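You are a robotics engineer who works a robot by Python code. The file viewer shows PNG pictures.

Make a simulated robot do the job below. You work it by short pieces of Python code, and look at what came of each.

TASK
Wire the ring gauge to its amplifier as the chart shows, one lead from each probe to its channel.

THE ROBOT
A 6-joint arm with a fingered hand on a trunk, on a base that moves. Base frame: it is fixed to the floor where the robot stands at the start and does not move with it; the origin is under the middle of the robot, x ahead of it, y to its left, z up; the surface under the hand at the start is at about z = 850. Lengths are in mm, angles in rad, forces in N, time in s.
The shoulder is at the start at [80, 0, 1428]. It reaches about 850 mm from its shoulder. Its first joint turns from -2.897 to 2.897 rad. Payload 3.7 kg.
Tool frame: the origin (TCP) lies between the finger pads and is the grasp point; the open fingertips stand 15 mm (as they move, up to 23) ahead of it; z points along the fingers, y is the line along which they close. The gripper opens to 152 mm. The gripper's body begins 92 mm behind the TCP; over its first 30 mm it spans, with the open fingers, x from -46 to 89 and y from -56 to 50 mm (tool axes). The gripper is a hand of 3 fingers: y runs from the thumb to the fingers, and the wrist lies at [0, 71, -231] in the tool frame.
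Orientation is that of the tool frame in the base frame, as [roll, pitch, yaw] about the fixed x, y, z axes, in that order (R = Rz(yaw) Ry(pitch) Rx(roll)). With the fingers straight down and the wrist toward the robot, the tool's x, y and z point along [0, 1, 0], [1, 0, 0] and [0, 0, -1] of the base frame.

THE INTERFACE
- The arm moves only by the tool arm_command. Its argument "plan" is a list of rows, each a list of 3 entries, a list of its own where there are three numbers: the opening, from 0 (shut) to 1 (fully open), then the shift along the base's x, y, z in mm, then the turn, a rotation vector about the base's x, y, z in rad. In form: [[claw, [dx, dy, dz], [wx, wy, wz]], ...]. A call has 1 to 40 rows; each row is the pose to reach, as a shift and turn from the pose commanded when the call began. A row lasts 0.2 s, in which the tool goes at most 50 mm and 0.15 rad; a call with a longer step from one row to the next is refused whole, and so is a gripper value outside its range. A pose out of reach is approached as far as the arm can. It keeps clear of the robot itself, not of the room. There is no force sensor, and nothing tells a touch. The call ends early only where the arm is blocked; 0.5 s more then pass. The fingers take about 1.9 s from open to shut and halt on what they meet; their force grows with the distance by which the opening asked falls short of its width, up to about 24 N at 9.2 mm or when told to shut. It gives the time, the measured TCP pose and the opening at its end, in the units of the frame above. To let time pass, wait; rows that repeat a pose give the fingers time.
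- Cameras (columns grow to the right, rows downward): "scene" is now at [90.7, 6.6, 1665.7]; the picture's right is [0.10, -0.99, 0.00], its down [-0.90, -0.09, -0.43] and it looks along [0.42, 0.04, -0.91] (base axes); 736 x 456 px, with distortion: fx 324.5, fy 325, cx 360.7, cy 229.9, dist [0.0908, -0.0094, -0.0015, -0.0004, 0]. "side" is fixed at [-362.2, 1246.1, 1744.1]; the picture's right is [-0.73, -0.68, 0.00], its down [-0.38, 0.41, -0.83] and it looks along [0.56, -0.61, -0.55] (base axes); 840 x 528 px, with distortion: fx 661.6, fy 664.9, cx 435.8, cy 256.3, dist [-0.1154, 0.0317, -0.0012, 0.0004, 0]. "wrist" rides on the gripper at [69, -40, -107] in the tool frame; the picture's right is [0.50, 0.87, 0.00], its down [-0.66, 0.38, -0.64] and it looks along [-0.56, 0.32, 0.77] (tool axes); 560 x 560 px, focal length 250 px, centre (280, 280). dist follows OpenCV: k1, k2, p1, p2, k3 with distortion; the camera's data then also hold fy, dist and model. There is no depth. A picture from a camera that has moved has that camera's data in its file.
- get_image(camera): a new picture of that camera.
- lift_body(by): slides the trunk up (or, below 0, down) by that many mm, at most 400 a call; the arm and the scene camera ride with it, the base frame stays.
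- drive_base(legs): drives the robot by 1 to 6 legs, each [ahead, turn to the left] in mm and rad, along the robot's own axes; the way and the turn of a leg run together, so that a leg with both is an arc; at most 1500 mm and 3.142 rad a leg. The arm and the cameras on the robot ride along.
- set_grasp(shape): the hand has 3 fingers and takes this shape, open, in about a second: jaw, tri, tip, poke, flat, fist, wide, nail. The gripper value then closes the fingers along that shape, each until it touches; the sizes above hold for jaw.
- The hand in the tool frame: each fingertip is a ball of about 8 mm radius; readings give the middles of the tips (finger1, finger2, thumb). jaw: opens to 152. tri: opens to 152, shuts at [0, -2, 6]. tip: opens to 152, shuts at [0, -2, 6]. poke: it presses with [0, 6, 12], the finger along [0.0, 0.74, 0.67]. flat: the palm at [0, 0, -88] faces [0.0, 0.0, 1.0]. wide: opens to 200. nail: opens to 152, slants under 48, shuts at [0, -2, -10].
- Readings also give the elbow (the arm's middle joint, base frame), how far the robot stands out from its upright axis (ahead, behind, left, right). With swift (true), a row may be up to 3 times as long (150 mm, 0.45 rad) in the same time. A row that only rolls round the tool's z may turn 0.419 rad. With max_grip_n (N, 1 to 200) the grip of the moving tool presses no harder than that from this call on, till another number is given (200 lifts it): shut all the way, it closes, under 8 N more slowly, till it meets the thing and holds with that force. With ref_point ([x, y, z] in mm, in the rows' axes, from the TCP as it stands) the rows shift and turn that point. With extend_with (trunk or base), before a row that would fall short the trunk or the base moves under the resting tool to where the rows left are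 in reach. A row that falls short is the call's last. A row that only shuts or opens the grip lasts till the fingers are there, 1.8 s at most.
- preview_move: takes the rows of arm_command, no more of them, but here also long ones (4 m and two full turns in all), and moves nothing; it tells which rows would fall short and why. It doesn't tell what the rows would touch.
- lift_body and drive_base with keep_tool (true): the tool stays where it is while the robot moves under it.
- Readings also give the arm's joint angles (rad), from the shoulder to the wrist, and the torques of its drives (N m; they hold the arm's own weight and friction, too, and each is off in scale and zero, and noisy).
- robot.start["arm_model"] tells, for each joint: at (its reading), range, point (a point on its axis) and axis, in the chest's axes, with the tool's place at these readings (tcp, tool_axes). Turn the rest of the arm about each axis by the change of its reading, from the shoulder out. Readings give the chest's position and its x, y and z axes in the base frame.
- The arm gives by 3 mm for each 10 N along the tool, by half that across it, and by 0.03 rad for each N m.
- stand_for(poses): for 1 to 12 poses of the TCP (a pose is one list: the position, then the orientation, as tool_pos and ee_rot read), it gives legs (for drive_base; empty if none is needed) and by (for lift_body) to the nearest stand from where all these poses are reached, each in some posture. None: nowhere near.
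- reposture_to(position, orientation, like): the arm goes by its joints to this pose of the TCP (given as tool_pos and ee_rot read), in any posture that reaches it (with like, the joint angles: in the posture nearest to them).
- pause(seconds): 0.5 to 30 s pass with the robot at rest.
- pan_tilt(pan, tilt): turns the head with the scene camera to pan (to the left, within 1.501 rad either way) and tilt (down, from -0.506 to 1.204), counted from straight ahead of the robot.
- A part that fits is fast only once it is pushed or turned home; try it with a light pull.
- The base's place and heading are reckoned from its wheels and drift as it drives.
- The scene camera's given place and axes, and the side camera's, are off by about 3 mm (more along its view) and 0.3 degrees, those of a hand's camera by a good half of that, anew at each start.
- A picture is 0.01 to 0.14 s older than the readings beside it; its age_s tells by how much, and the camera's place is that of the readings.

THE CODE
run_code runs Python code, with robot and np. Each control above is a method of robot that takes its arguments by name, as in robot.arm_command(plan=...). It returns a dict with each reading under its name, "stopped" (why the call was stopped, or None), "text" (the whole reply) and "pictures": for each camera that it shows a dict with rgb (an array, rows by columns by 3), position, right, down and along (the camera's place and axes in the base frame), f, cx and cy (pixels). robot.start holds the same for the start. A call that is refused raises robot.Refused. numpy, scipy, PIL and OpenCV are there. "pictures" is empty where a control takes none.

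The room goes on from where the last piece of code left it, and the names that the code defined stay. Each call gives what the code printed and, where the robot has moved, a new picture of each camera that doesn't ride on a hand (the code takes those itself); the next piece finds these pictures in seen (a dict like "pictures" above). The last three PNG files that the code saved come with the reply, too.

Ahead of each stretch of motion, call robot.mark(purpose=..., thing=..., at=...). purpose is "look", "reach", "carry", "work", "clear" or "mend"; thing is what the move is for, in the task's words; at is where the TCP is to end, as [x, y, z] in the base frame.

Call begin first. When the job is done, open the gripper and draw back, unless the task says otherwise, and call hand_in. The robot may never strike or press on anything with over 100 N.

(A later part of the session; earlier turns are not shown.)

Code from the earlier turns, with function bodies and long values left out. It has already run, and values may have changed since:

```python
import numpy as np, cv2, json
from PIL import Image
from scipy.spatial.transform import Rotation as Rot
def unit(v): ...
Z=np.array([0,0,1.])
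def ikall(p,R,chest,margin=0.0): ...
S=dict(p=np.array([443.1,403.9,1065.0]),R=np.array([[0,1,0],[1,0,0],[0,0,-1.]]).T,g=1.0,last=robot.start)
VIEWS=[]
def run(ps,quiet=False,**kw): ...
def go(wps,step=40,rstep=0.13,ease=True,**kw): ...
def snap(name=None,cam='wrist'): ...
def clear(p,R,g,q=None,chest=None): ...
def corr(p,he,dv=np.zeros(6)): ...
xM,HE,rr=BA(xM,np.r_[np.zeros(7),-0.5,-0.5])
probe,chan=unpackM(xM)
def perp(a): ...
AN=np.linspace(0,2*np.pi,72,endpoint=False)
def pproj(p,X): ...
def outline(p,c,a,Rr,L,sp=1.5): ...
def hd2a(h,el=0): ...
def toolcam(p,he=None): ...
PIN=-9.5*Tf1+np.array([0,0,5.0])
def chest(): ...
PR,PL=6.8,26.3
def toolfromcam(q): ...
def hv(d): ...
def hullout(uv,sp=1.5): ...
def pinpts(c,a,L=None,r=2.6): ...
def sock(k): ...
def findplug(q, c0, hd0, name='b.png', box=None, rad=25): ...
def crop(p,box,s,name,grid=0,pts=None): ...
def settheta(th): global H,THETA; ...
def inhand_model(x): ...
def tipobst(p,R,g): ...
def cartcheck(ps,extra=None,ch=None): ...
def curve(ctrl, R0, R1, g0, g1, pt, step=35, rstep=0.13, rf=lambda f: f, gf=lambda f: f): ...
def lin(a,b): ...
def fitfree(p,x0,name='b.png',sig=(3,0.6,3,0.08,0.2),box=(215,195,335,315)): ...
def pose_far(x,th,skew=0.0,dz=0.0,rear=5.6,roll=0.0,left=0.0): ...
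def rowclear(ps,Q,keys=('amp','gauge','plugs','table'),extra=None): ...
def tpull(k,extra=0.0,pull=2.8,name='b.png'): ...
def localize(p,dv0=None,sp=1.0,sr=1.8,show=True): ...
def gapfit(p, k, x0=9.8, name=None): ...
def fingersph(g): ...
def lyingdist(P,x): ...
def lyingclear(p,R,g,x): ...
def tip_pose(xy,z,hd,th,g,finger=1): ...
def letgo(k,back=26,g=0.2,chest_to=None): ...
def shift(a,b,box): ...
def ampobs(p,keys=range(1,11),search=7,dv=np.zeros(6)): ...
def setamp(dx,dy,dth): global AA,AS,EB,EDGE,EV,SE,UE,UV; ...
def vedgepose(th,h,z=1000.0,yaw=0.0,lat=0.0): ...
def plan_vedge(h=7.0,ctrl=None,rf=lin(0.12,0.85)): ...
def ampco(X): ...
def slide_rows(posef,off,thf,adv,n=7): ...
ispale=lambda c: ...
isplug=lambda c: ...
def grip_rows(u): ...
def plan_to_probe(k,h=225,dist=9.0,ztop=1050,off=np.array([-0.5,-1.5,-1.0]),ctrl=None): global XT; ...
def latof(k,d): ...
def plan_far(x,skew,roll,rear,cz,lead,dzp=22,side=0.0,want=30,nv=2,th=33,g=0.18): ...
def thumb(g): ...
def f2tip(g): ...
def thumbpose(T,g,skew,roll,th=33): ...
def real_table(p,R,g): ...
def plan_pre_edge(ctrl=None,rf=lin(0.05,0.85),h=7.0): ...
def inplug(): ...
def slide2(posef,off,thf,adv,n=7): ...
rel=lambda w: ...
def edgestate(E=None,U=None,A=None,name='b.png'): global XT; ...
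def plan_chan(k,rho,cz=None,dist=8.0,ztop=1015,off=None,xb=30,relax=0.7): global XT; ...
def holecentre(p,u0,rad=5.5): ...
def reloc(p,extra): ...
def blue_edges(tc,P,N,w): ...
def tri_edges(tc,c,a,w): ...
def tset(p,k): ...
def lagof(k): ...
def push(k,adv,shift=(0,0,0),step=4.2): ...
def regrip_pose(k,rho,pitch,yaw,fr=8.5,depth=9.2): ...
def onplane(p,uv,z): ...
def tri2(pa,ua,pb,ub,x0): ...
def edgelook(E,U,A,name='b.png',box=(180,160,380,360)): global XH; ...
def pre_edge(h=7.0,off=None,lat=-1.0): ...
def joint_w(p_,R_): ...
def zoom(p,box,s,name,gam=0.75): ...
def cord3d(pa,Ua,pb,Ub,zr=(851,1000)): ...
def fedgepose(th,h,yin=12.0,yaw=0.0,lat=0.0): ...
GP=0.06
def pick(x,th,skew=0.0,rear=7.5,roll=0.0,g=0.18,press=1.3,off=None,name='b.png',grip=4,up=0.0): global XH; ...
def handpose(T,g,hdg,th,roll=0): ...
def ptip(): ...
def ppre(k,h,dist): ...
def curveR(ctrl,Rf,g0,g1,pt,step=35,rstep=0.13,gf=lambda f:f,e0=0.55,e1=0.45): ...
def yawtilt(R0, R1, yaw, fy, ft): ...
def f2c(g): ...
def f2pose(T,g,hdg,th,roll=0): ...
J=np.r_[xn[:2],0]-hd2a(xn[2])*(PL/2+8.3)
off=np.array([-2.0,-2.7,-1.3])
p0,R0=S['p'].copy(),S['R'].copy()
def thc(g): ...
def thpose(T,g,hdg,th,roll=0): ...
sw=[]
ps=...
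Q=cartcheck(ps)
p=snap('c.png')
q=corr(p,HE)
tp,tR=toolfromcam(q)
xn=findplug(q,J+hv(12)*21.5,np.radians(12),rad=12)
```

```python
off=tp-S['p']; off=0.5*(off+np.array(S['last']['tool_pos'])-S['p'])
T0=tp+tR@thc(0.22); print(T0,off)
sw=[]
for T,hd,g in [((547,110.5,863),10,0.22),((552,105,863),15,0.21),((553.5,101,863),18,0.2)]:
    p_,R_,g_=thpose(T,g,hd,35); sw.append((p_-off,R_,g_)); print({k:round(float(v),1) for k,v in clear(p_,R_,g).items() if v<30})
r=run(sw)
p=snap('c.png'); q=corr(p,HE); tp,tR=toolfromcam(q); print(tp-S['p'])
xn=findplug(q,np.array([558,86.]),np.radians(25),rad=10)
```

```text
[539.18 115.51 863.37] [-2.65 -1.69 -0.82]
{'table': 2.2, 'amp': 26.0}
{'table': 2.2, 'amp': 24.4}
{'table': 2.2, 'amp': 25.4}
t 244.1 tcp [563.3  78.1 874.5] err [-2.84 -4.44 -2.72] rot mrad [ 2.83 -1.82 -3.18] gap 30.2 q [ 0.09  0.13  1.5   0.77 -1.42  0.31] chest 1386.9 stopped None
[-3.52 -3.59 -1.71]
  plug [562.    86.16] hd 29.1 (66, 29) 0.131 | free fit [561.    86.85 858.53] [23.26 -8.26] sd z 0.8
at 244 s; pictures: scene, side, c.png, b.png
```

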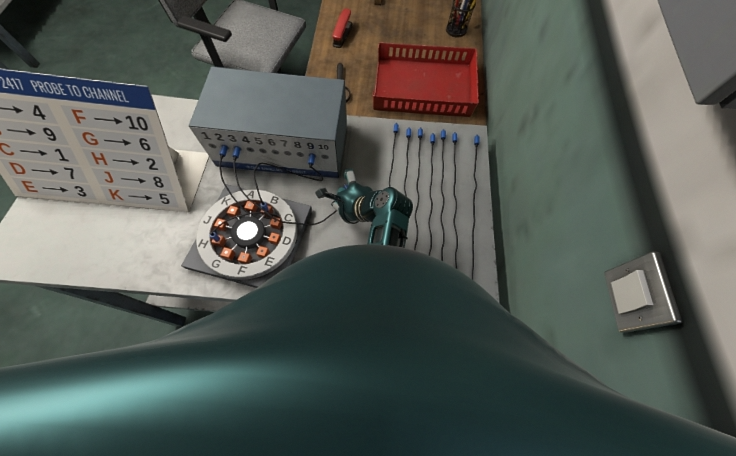

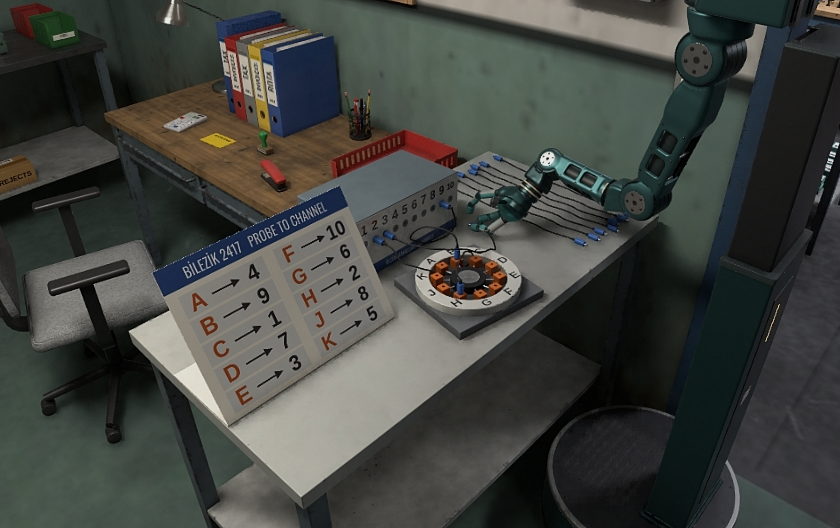

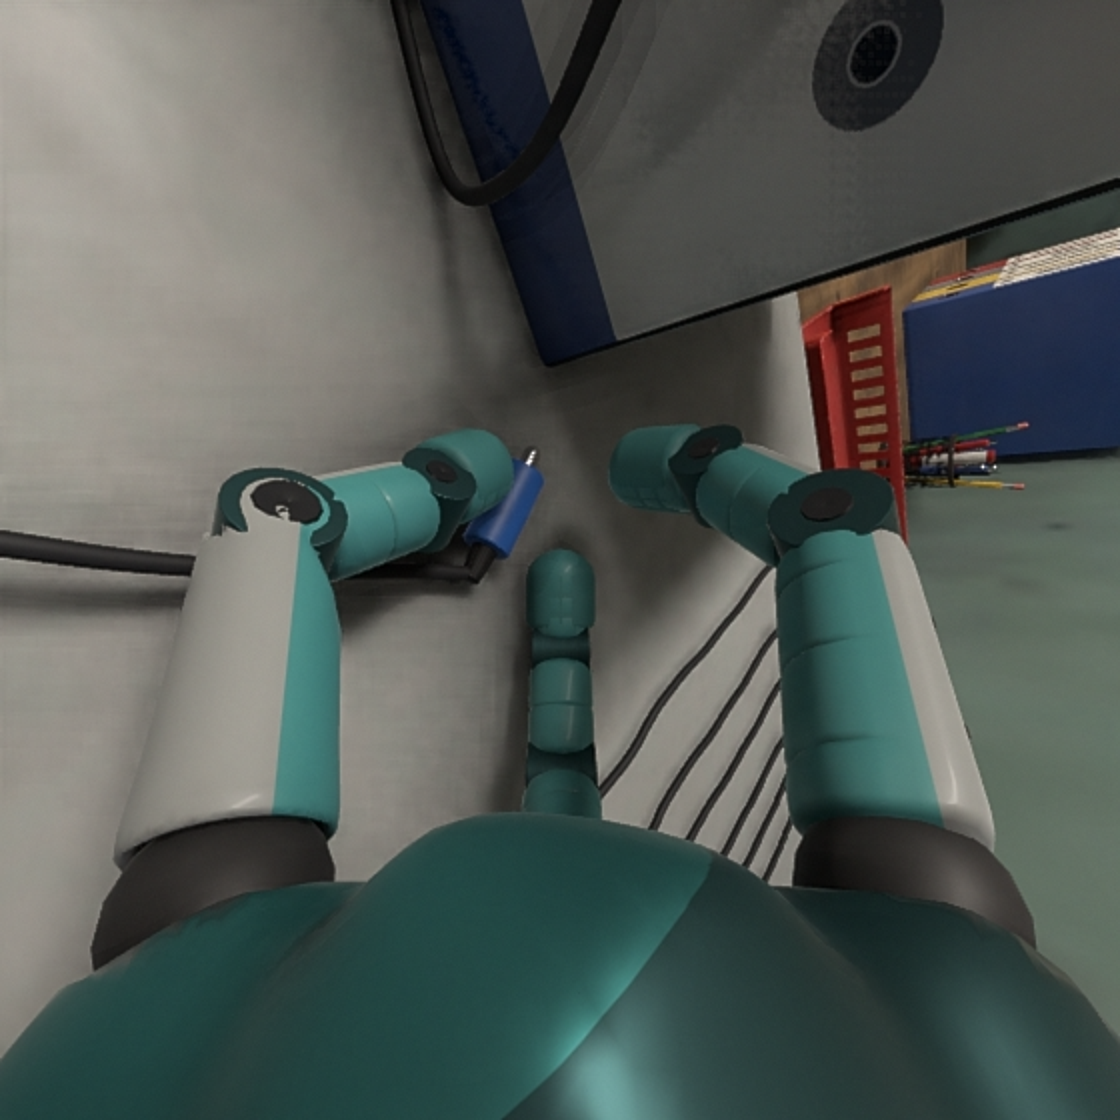

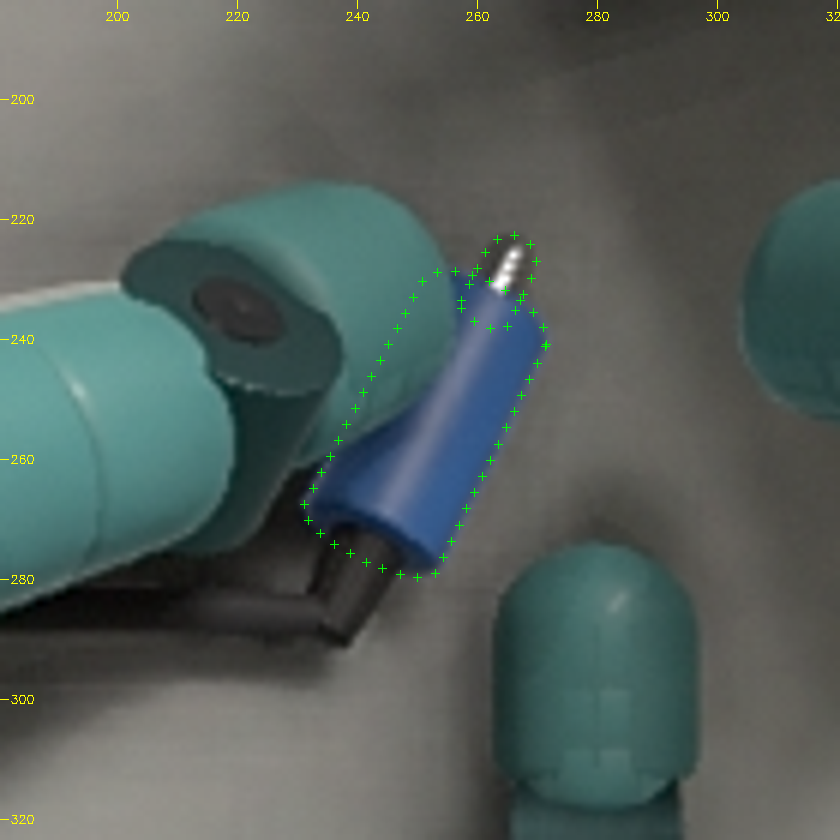

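```python
settheta(35)
off=np.array([-2.9,-3.4,-1.7])
x=xn.copy(); x[2]=np.radians(27.5)
pg,Rg=pose_far(x,35,-4,0,11.5); pc=pg-off; print(pc-S['p'],{k:round(float(v),1) for k,v in clear(pg,Rg,0.18).items() if v<30})
robot.mark(purpose='reach',thing='plug of lead E-3',at=pg.tolist())
pl_=pc-Z*1.3
ps=[(pc+Z*0.5,Rg,0.19),(pl_,Rg,0.13),(pl_,Rg,GP),(pl_,Rg,GP),(pl_+Z*3,Rg,GP),(pl_+Z*7,Rg,GP),(pl_+Z*12,Rg,GP)]
r=run(ps,max_grip_n=9); print(r['fingertips'])
p=snap('c.png'); XH=fitfree(p,np.array([3,0,-2.5,0.03,0]),sig=(3,0.4,1.5,0.1,0.1)); print(np.round(inplug(),1))
```

```text
[-1.46  6.8  -5.07] {'table': -3.1, 'amp': 21.9}
t 246.2 tcp [562.3  85.7 880.7] err [-2.38 -3.64 -2.15] rot mrad [1.9  1.16 3.96] gap 19.3 q [ 0.11  0.17  1.48  0.78 -1.51  0.24] chest 1386.9 stopped None
[[12.2, 7.2, 3.9], [-12.9, 7.8, 5.5], [-0.1, -16.4, 4.6]]
  plug [ 2.29  0.73 -1.82] [ 2.35 -1.46] (59, 11) 0.12 | at tip plane: t -11.6 s 0.6 from rear 9.6 tilt to z 33.6
[2.3 1.8]
at 246 s; pictures: scene, side, c.png, b.png
```

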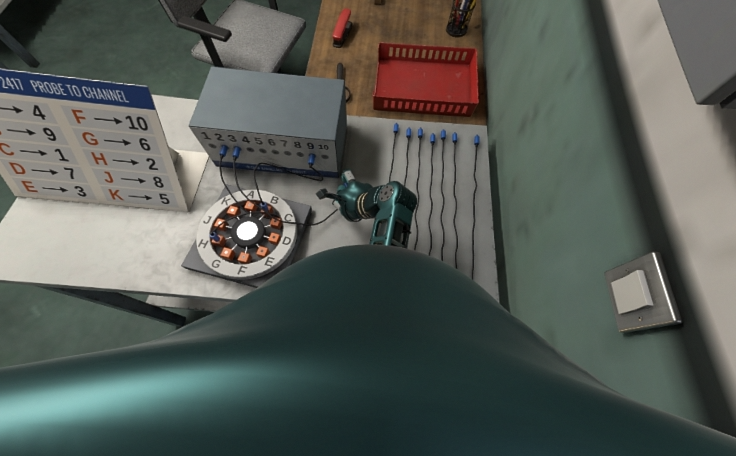

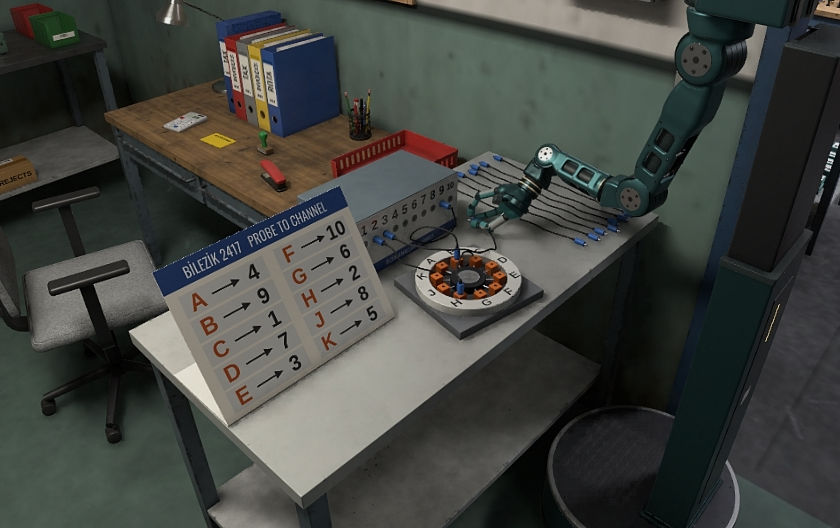

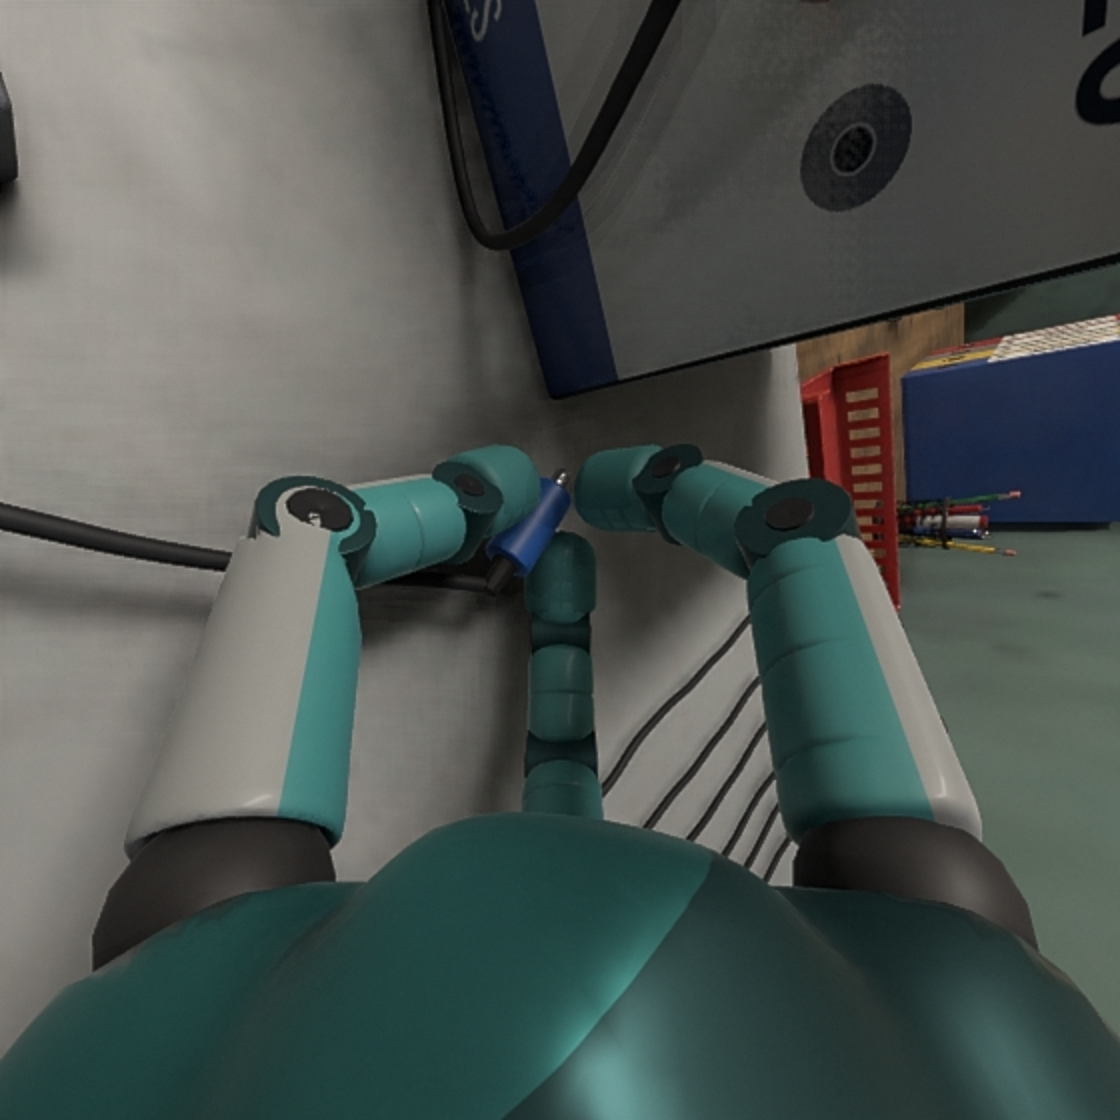

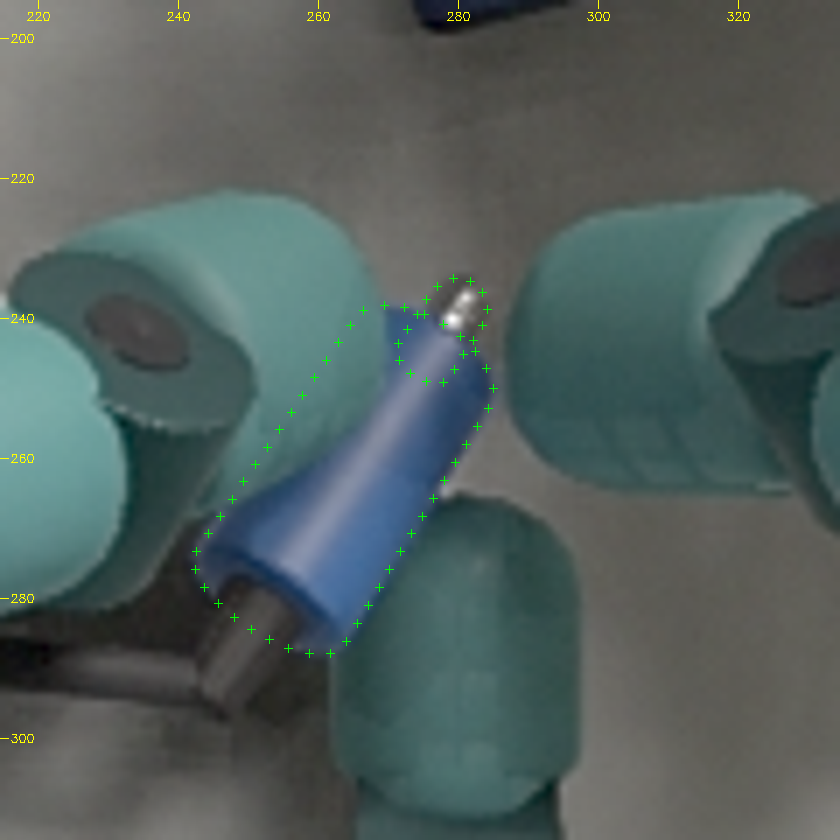

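```python
pk,Rk=ppre('E',315,9); off=np.array([-1.5,-2.0,-1.0]); pk=pk-off
p0,R0=S['p'].copy(),S['R'].copy(); pin0=p0+R0@PIN; pin1=pk+Rk@PIN
ctrl=[pin0,pin0+[-45,-20,40],np.array([420,70,945.]),np.array([345,180,985.]),pin1+Z*30,pin1]
Rf=yawtilt(R0,Rk,-70,lin(0.0,0.6),lin(0.05,0.8))
PS=curveR(ctrl,Rf,GP,GP,PIN,step=26,rstep=0.12)
Q=cartcheck(PS,tipobst); rowclear(PS,Q,('amp','tip','gauge','plugs','table'),tipobst); print(np.round(Q[:,4],2),np.round(Q[:,5],2))
if Q[:,4].min()>-1.98:
    robot.mark(purpose='carry',thing='plug of lead E-3 to probe E',at=pk.tolist())
    r=run(PS[:5]); print(r['fingertips'])
    p=snap('c.png'); XH=fitfree(p,XH,sig=(2,0.5,1.5,0.1,0.2)); print(np.round(inplug(),1))
```

```text
rows 21 min clearance {'table': (19, 0), 'amp': (30, 0), 'gauge': (10, 20), 'plugs': (59, 20), 'tip': (15, 20)}
  path (557, 86, 888) (534, 81, 904) (509, 82, 918) (482, 88, 931) (455, 100, 942) (430, 118, 951) (407, 139, 958) (388, 163, 961) (370, 198, 960) (359, 232, 952) (356, 257, 929)
  q range [-0.3   0.07  1.57  0.53 -1.92  0.34] [ 0.08  0.23  2.02  1.07 -1.49  2.56]
   amp [29, 40, 50, 61, 71, 80, 87, 95, 99, 99, 99, 99, 99, 99, 99, 99, 99, 99, 97, 99, 99]
   tip [30, 38, 43, 48, 54, 59, 64, 68, 73, 77, 80, 83, 73, 63, 55, 47, 44, 42, 38, 25, 15]
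   gauge [59, 62, 66, 70, 74, 78, 78, 78, 77, 74, 71, 65, 60, 56, 53, 52, 44, 39, 33, 20, 10]
   plugs [75, 78, 81, 84, 88, 92, 97, 99, 99, 99, 99, 99, 99, 99, 99, 96, 91, 86, 81, 69, 59]
   table [18, 27, 34, 42, 49, 55, 62, 68, 74, 79, 84, 88, 91, 93, 93, 92, 89, 84, 78, 65, 55]
[-1.49 -1.5  -1.55 -1.61 -1.67 -1.73 -1.79 -1.84 -1.88 -1.91 -1.92 -1.92 -1.91 -1.88 -1.84 -1.81 -1.77 -1.73 -1.68 -1.61 -1.59] [0.34 0.51 0.7  0.87 1.05 1.21 1.37 1.53 1.68 1.82 1.96 2.1  2.22 2.34 2.44 2.51 2.54 2.56 2.55 2.53 2.51]
t 247.8 tcp [505.9  78.8 916.5] err [-3.32 -3.74 -2.23] rot mrad [-0.2  -1.41 -0.75] gap 19.3 q [-0.06  0.07  1.91  0.57 -1.67  1.03] chest 1386.9 stopped None
[[12.2, 7.2, 3.9], [-12.9, 7.8, 5.5], [-0.1, -16.4, 4.6]]
  plug [ 3.23  0.15 -2.83] [ 1.06 -1.81] (68, 19) 0.094 | at tip plane: t -12.8 s 0.1 from rear 8.0 tilt to z 33.2
[3.3 2.7]
at 248 s; pictures: scene, side, c.png, b.png
```

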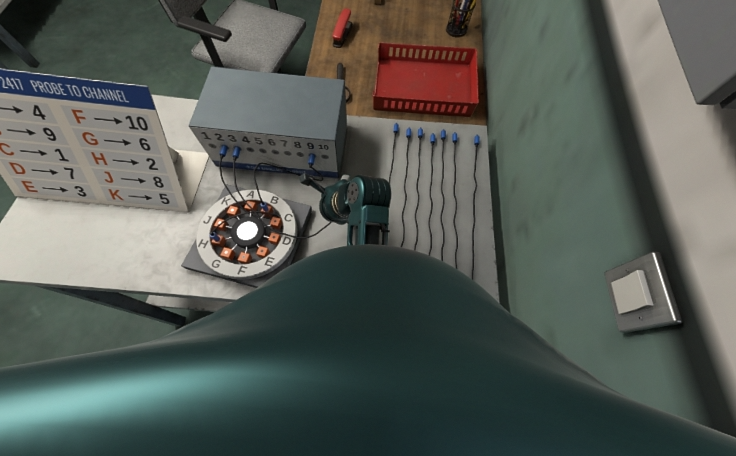

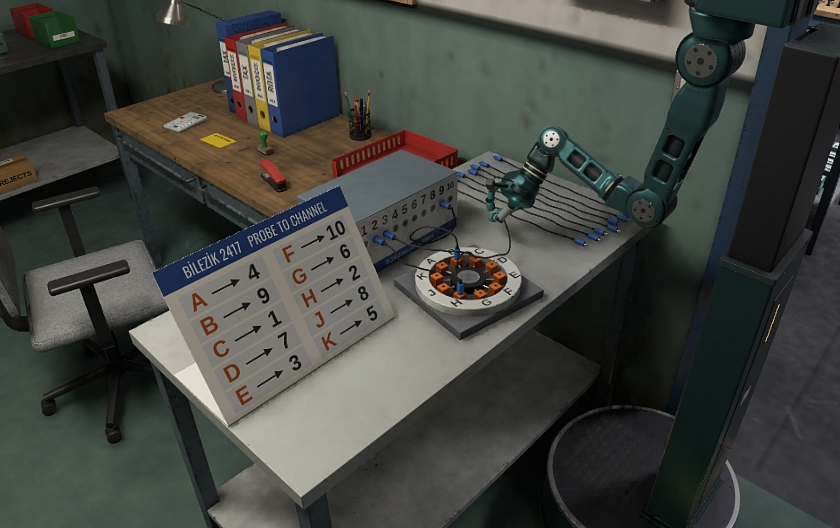

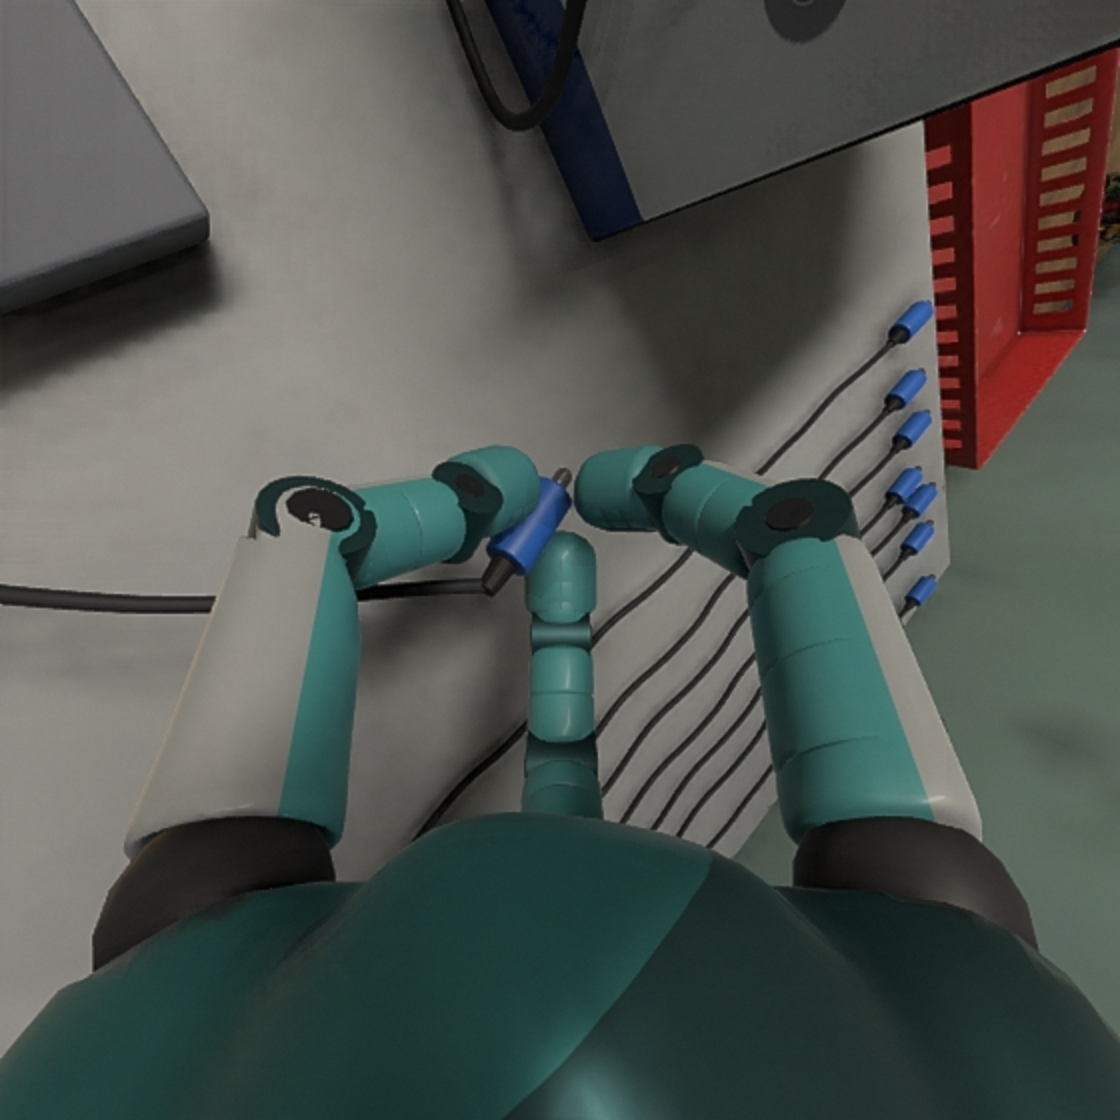

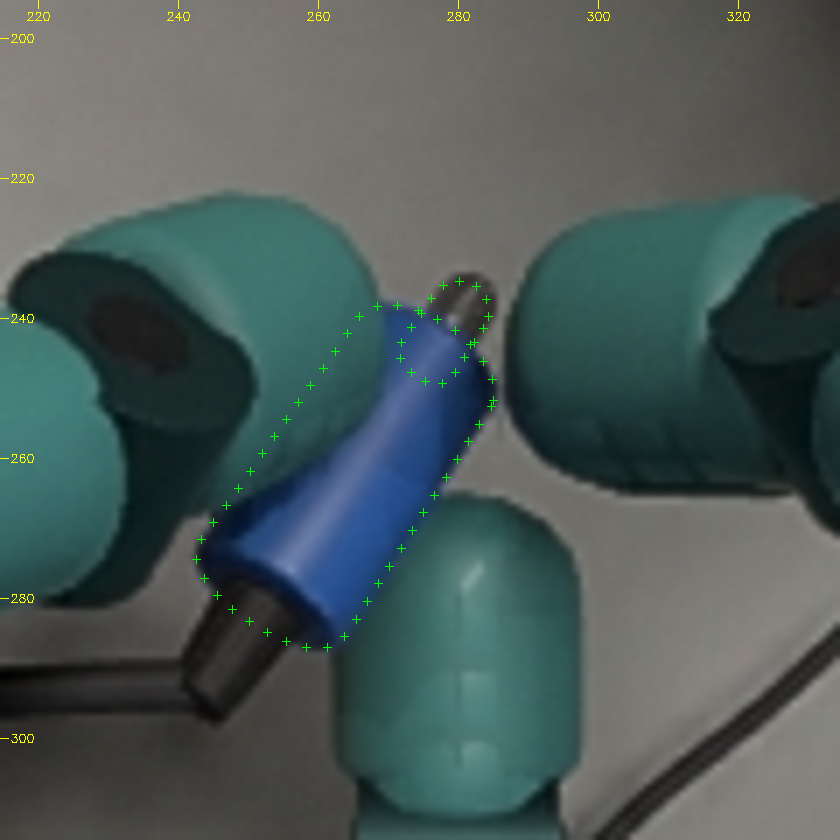

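```python
r=run(PS[5:13]); print(r['fingertips'])
p=snap('c.png'); XH=fitfree(p,XH,sig=(2,0.5,1.5,0.1,0.2)); print(np.round(inplug(),1))
```

```text
t 249.8 tcp [406.5 138.  957.9] err [-1.28 -1.59 -0.2 ] rot mrad [ 2.44  1.08 -0.86] gap 16.5 q [-0.23  0.2   2.02  0.68 -1.91  2.22] chest 1386.9 stopped None
[[9.6, 5.7, 3.5], [-14.1, 7.2, 6.4], [0.2, -14.4, 4.9]]
  plug [ 3.59  0.01 -2.63] [-1.53 -5.48] (55, 20) 0.117 | at tip plane: t -12.1 s 0.1 from rear 8.0 tilt to z 29.6
[3.8 2.3]
at 250 s; pictures: scene, side, c.png, b.png
```

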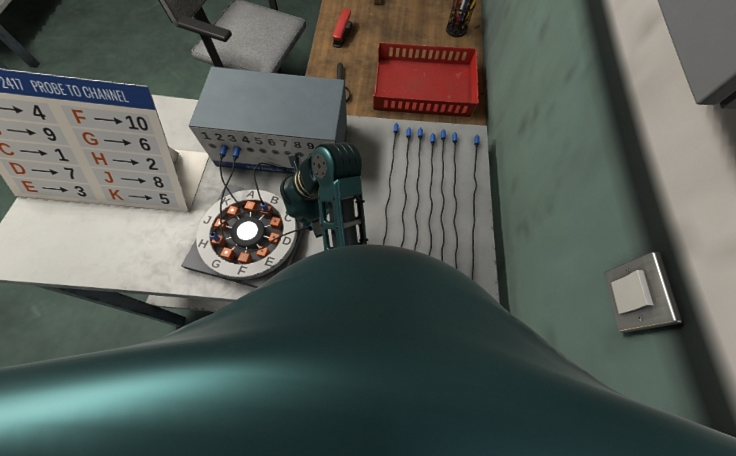

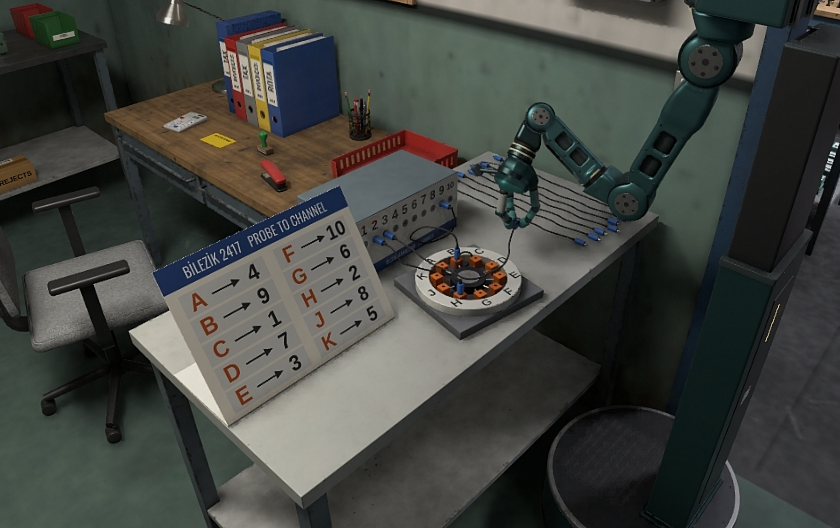

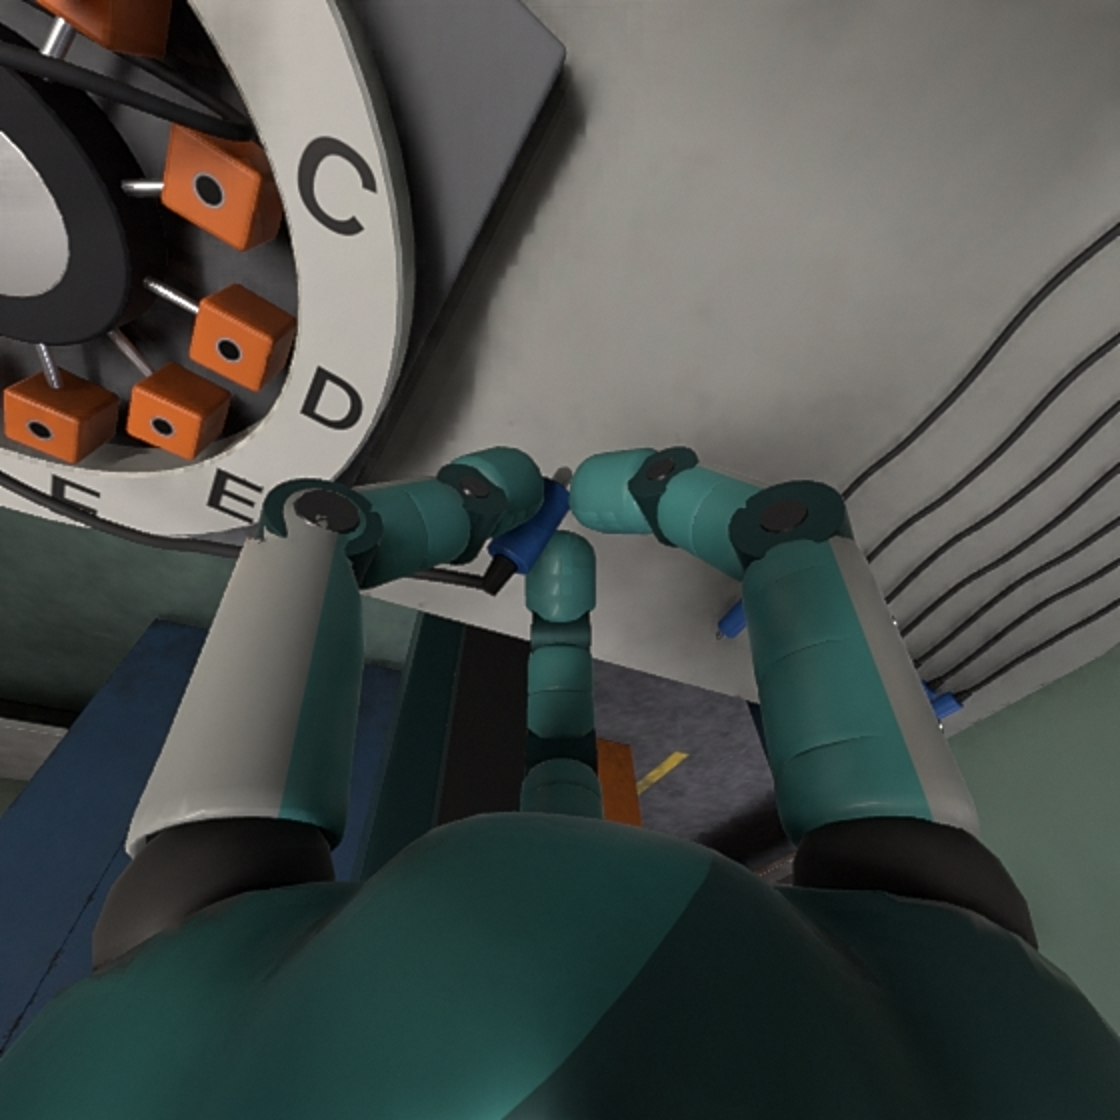

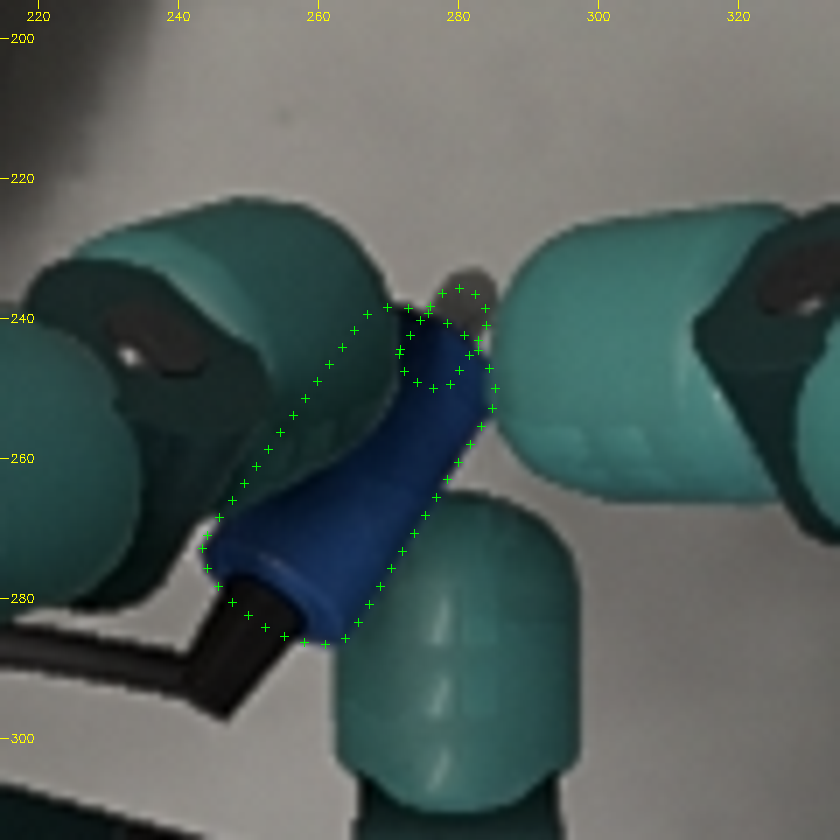

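```python
pk,Rk=ppre('E',315,11); pk=pk-np.array([-1.5,-1.5,-0.5])
p0,R0=S['p'].copy(),S['R'].copy(); pin0=p0+R0@PIN; pin1=pk+Rk@PIN
ps=curve([pin0,pin0+[-25,35,8],pin1+[3,-15,30],pin1],R0,Rk,GP,GP,PIN,step=24,rstep=0.12,rf=lin(0,0.8))
Q=cartcheck(ps,tipobst); rowclear(ps,Q,('tip','gauge','plugs'),tipobst)
r=run(ps); print(r['fingertips'])
def plook(k,name='b.png',p=None):
    global XH
    p=p or snap('c.png'); XH=fitfree(p,XH,sig=(2,0.5,1.5,0.1,0.2),name=None); q=localize(p); tp,tR=toolfromcam(q); S['true']=(tp,tR)
    tip,a=ptip(); c,ax=sock(k); d=tp+tR@tip-c; aw=tR@a
    print('  inplug',np.round(inplug(),1),'tip-hole lateral',d-ax*(d@ax),'depth %.2f'%(d@ax),'tilt %.1f'%np.degrees(np.arccos(aw@ax)),aw,'tcp-cmd',tp-S['p'])
    tc=toolcam(p); cc,a=inhand_model(XH)[:2]; e1,e2=perp(ax); box=(225,190,330,305); s_=8
    im=crop(tc,box,s_,name,20,np.vstack([outline(tc,cc,a,PR,PL,4)[0],hullout(pproj(tc,pinpts(cc,a)),2.5)[0],pproj(tc,tip)]))
    for u,v in pproj(q,[c+4.05*(np.cos(t)*e1+np.sin(t)*e2) for t in AN[::6]]+[c]): cv2.circle(im,(int((u-box[0]+0.5)*s_),int((v-box[1]+0.5)*s_)),2,(255,255,0),-1)
    Image.fromarray(im).save(name); return d,aw
d,aw=plook('E')
```

```text
rows 7 min clearance {'table': (60, 6), 'gauge': (15, 6), 'plugs': (74, 6), 'tip': (17, 6)}
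  path (401, 149, 959) (380, 190, 960) (363, 232, 952) (356, 256, 932)
  q range [-0.31  0.16  1.77  0.72 -1.9   2.28] [-0.23  0.21  2.01  1.01 -1.54  2.52]
   tip [64, 49, 42, 40, 35, 24, 16]
   gauge [56, 52, 47, 41, 34, 23, 14]
   plugs [99, 98, 91, 85, 80, 76, 73]
t 251.6 tcp [354.5 252.9 931.9] err [-2.04 -3.45 -1.01] rot mrad [-1.66 -0.74  2.1 ] gap 16.5 q [-0.3   0.15  1.77  1.   -1.54  2.49] chest 1386.9 stopped None
[[9.6, 5.7, 3.5], [-13.4, 7.7, 6.3], [0.2, -14.4, 4.9]]
  plug [ 3.1   0.15 -2.81] [ 3.76 -1.39] (47, 28) 0.093 | at tip plane: t -12.8 s -0.2 from rear 8.2 tilt to z 33.8
  loc ['C', 'D', 'E'] dv [ 0.07 -0.04  0.19  0.07  0.11  0.53] maxres 0.05
  inplug [3.2 2.7] tip-hole lateral [ 1.38 -2.25  0.  ] depth -10.57 tilt 6.7 [ 0.12  0.01 -0.99] tcp-cmd [-2.61 -4.18 -1.51]
at 252 s; pictures: scene, side, c.png, b.png
```

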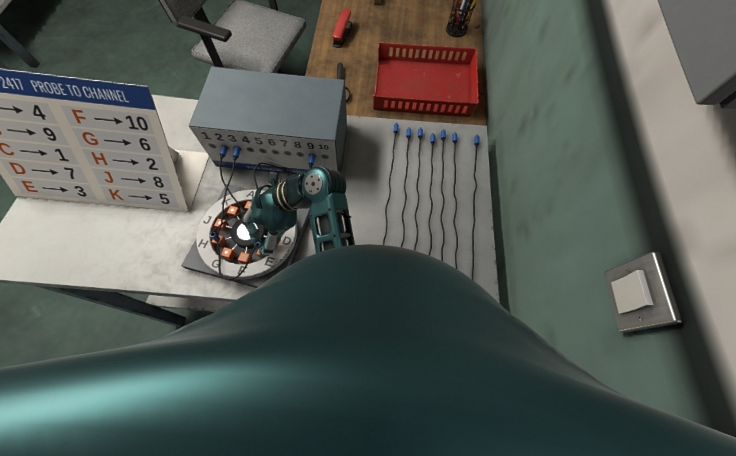

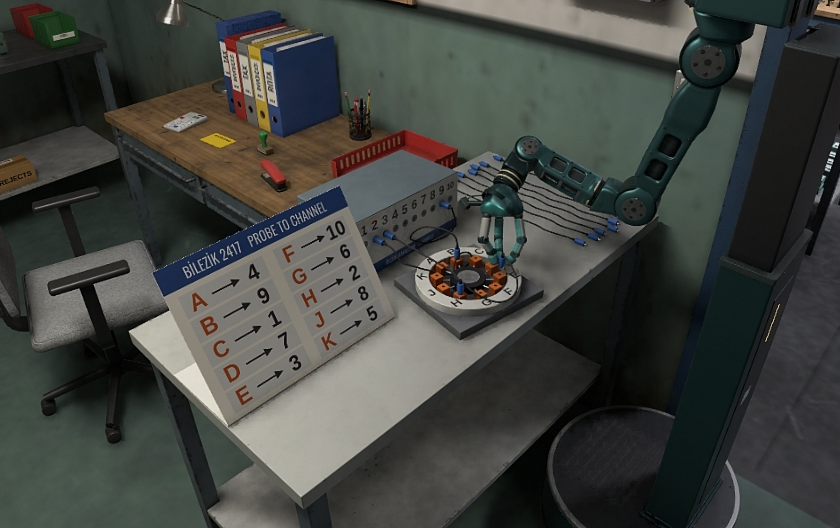

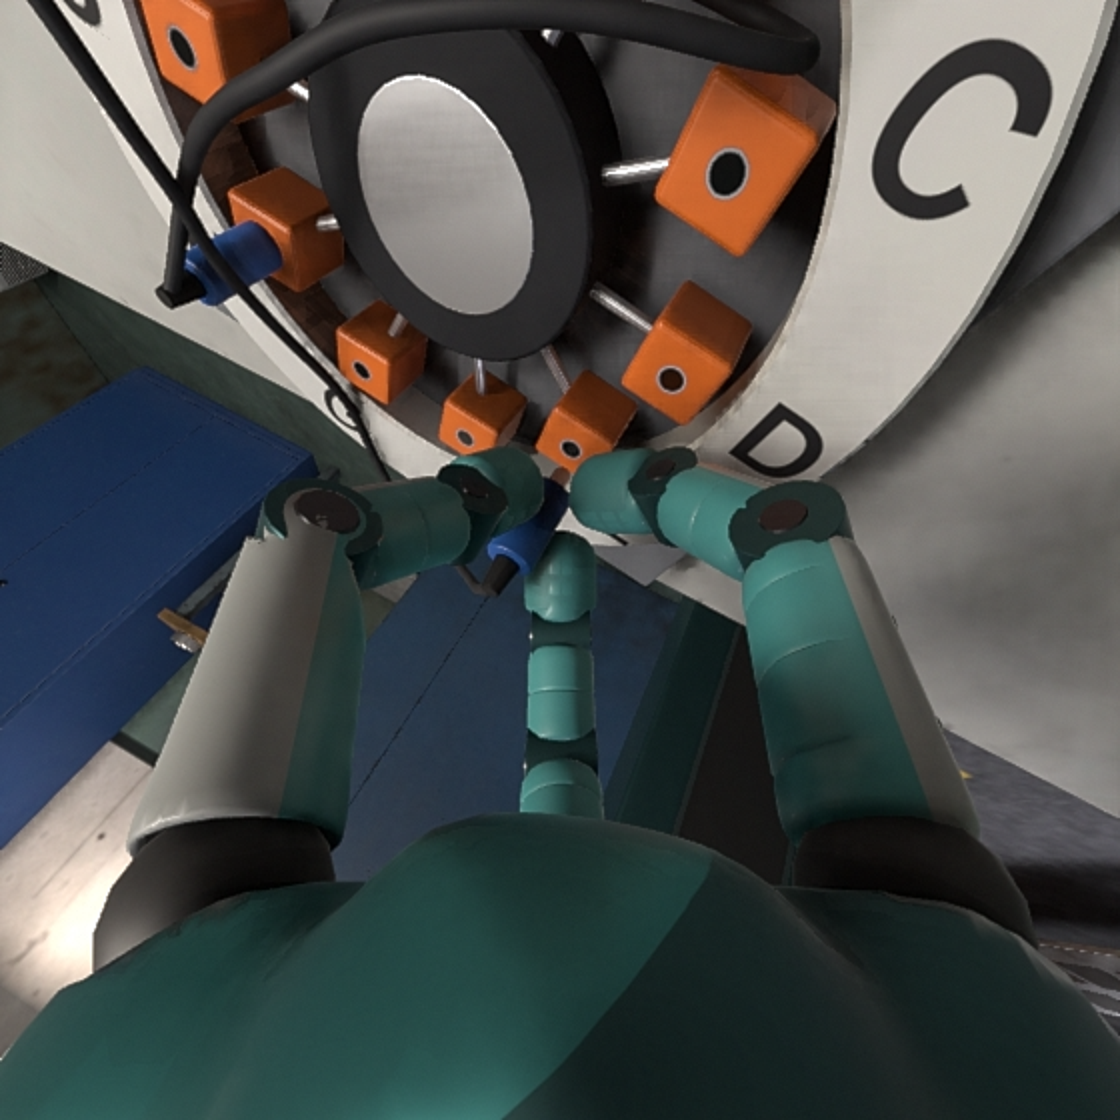

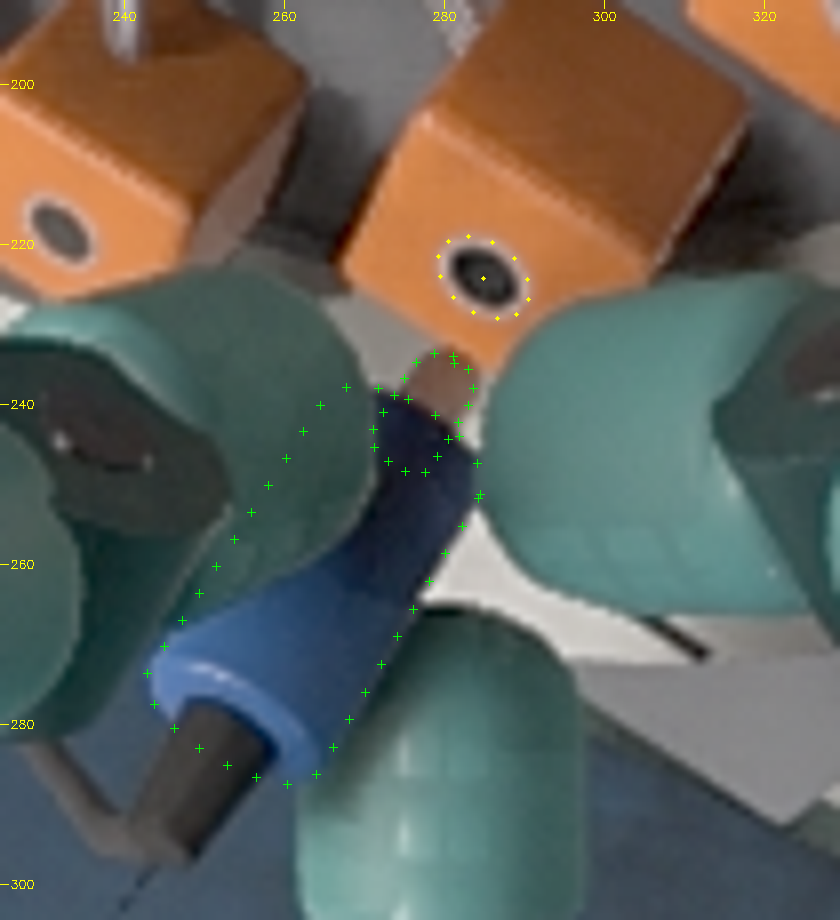

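```python
def paim(k,depth,ax=None,frac=1.0):
    tp,tR=S['true']; c,ax0=sock(k); ax=ax0 if ax is None else unit(ax); tip,a=ptip(); aw=tR@a
    rv=np.cross(aw,ax); rv=rv/max(np.linalg.norm(rv),1e-9)*np.arccos(np.clip(aw@ax,-1,1))*frac
    dR=Rot.from_rotvec(rv).as_matrix(); pn=c+ax*depth-dR@tR@tip
    return S['p']+(pn-tp),dR@S['R']
q=corr(VIEWS[-1],HE,VIEWS[-1]['dv'])
for uv in [(277.5,203.5),(267,223),(306,223.5),(248,216)]: print(onplane(q,np.array(uv),895.8)-probe['E'])
F=np.array(S['last']['fingertips']); Fc=F+2.5*np.c_[F[:,:2]/np.hypot(F[:,0],F[:,1])[:,None],np.zeros(3)]; Fc[:,2]-=0.5
dp_=S['true'][0]-S['p']
for tl in (0,5,8,12):
    pn,Rn=paim('E',5.5,-Z+np.tan(np.radians(tl))*hv(315)); print(tl,[(pn+dp_+Rn@f-probe['E']).round(1).tolist() for f in Fc],np.degrees(np.arccos(-Rn[2,2])))
print(probe['D']-probe['E'],probe['F']-probe['E'])
```

```text
[13.06  7.85  0.03]
[-6.43 12.05  0.03]
[  8.7  -12.58   0.03]
[-8.65 26.39  0.03]
0 [[15.6, -17.1, 8.7], [-9.2, -12.7, 19.9], [13.5, 7.4, 18.7]] 33.95396059305632
5 [[14.9, -16.6, 10.6], [-10.5, -11.5, 20.0], [12.4, 8.5, 19.0]] 28.97140175642367
8 [[14.4, -16.2, 11.8], [-11.2, -10.7, 20.0], [11.7, 9.2, 19.1]] 25.982934469527187
12 [[13.8, -15.6, 13.3], [-12.3, -9.7, 20.0], [10.7, 10.1, 19.2]] 22.000493307551082
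[ 38.24 -20.23   0.  ] [-19.05  38.84   0.  ]
at 252 s; pictures: none, as the robot has not moved
```

```python
AXE=unit(-Z+np.tan(np.radians(3))*hv(315))
pn,Rn=paim('E',-2.8,AXE,frac=0.8)
r=go([(pn,Rn,GP)],step=5,rstep=0.06,ease=False); d,aw=plook('E')
```

```text
t 252.2 tcp [355.2 256.3 922.8] err [-1.41 -3.31 -2.22] rot mrad [ 3.14 -3.03  2.69] gap 16.5 q [-0.33  0.18  1.7   0.98 -1.54  2.52] chest 1386.9 stopped None
  plug [ 3.13  0.22 -2.74] [ 4.23 -0.9 ] (45, 29) 0.101 | at tip plane: t -12.8 s -0.2 from rear 8.1 tilt to z 34.3
  loc ['C', 'D', 'J'] dv [-0.29 -0.47  0.06  0.93 -0.31 -0.16] maxres 0.13
  inplug [3.2 2.7] tip-hole lateral [0.42 1.74 0.  ] depth -3.24 tilt 4.1 [ 0.07 -0.02 -1.  ] tcp-cmd [-2.53 -2.68 -1.09]
at 252 s; pictures: scene, side, c.png, b.png
```

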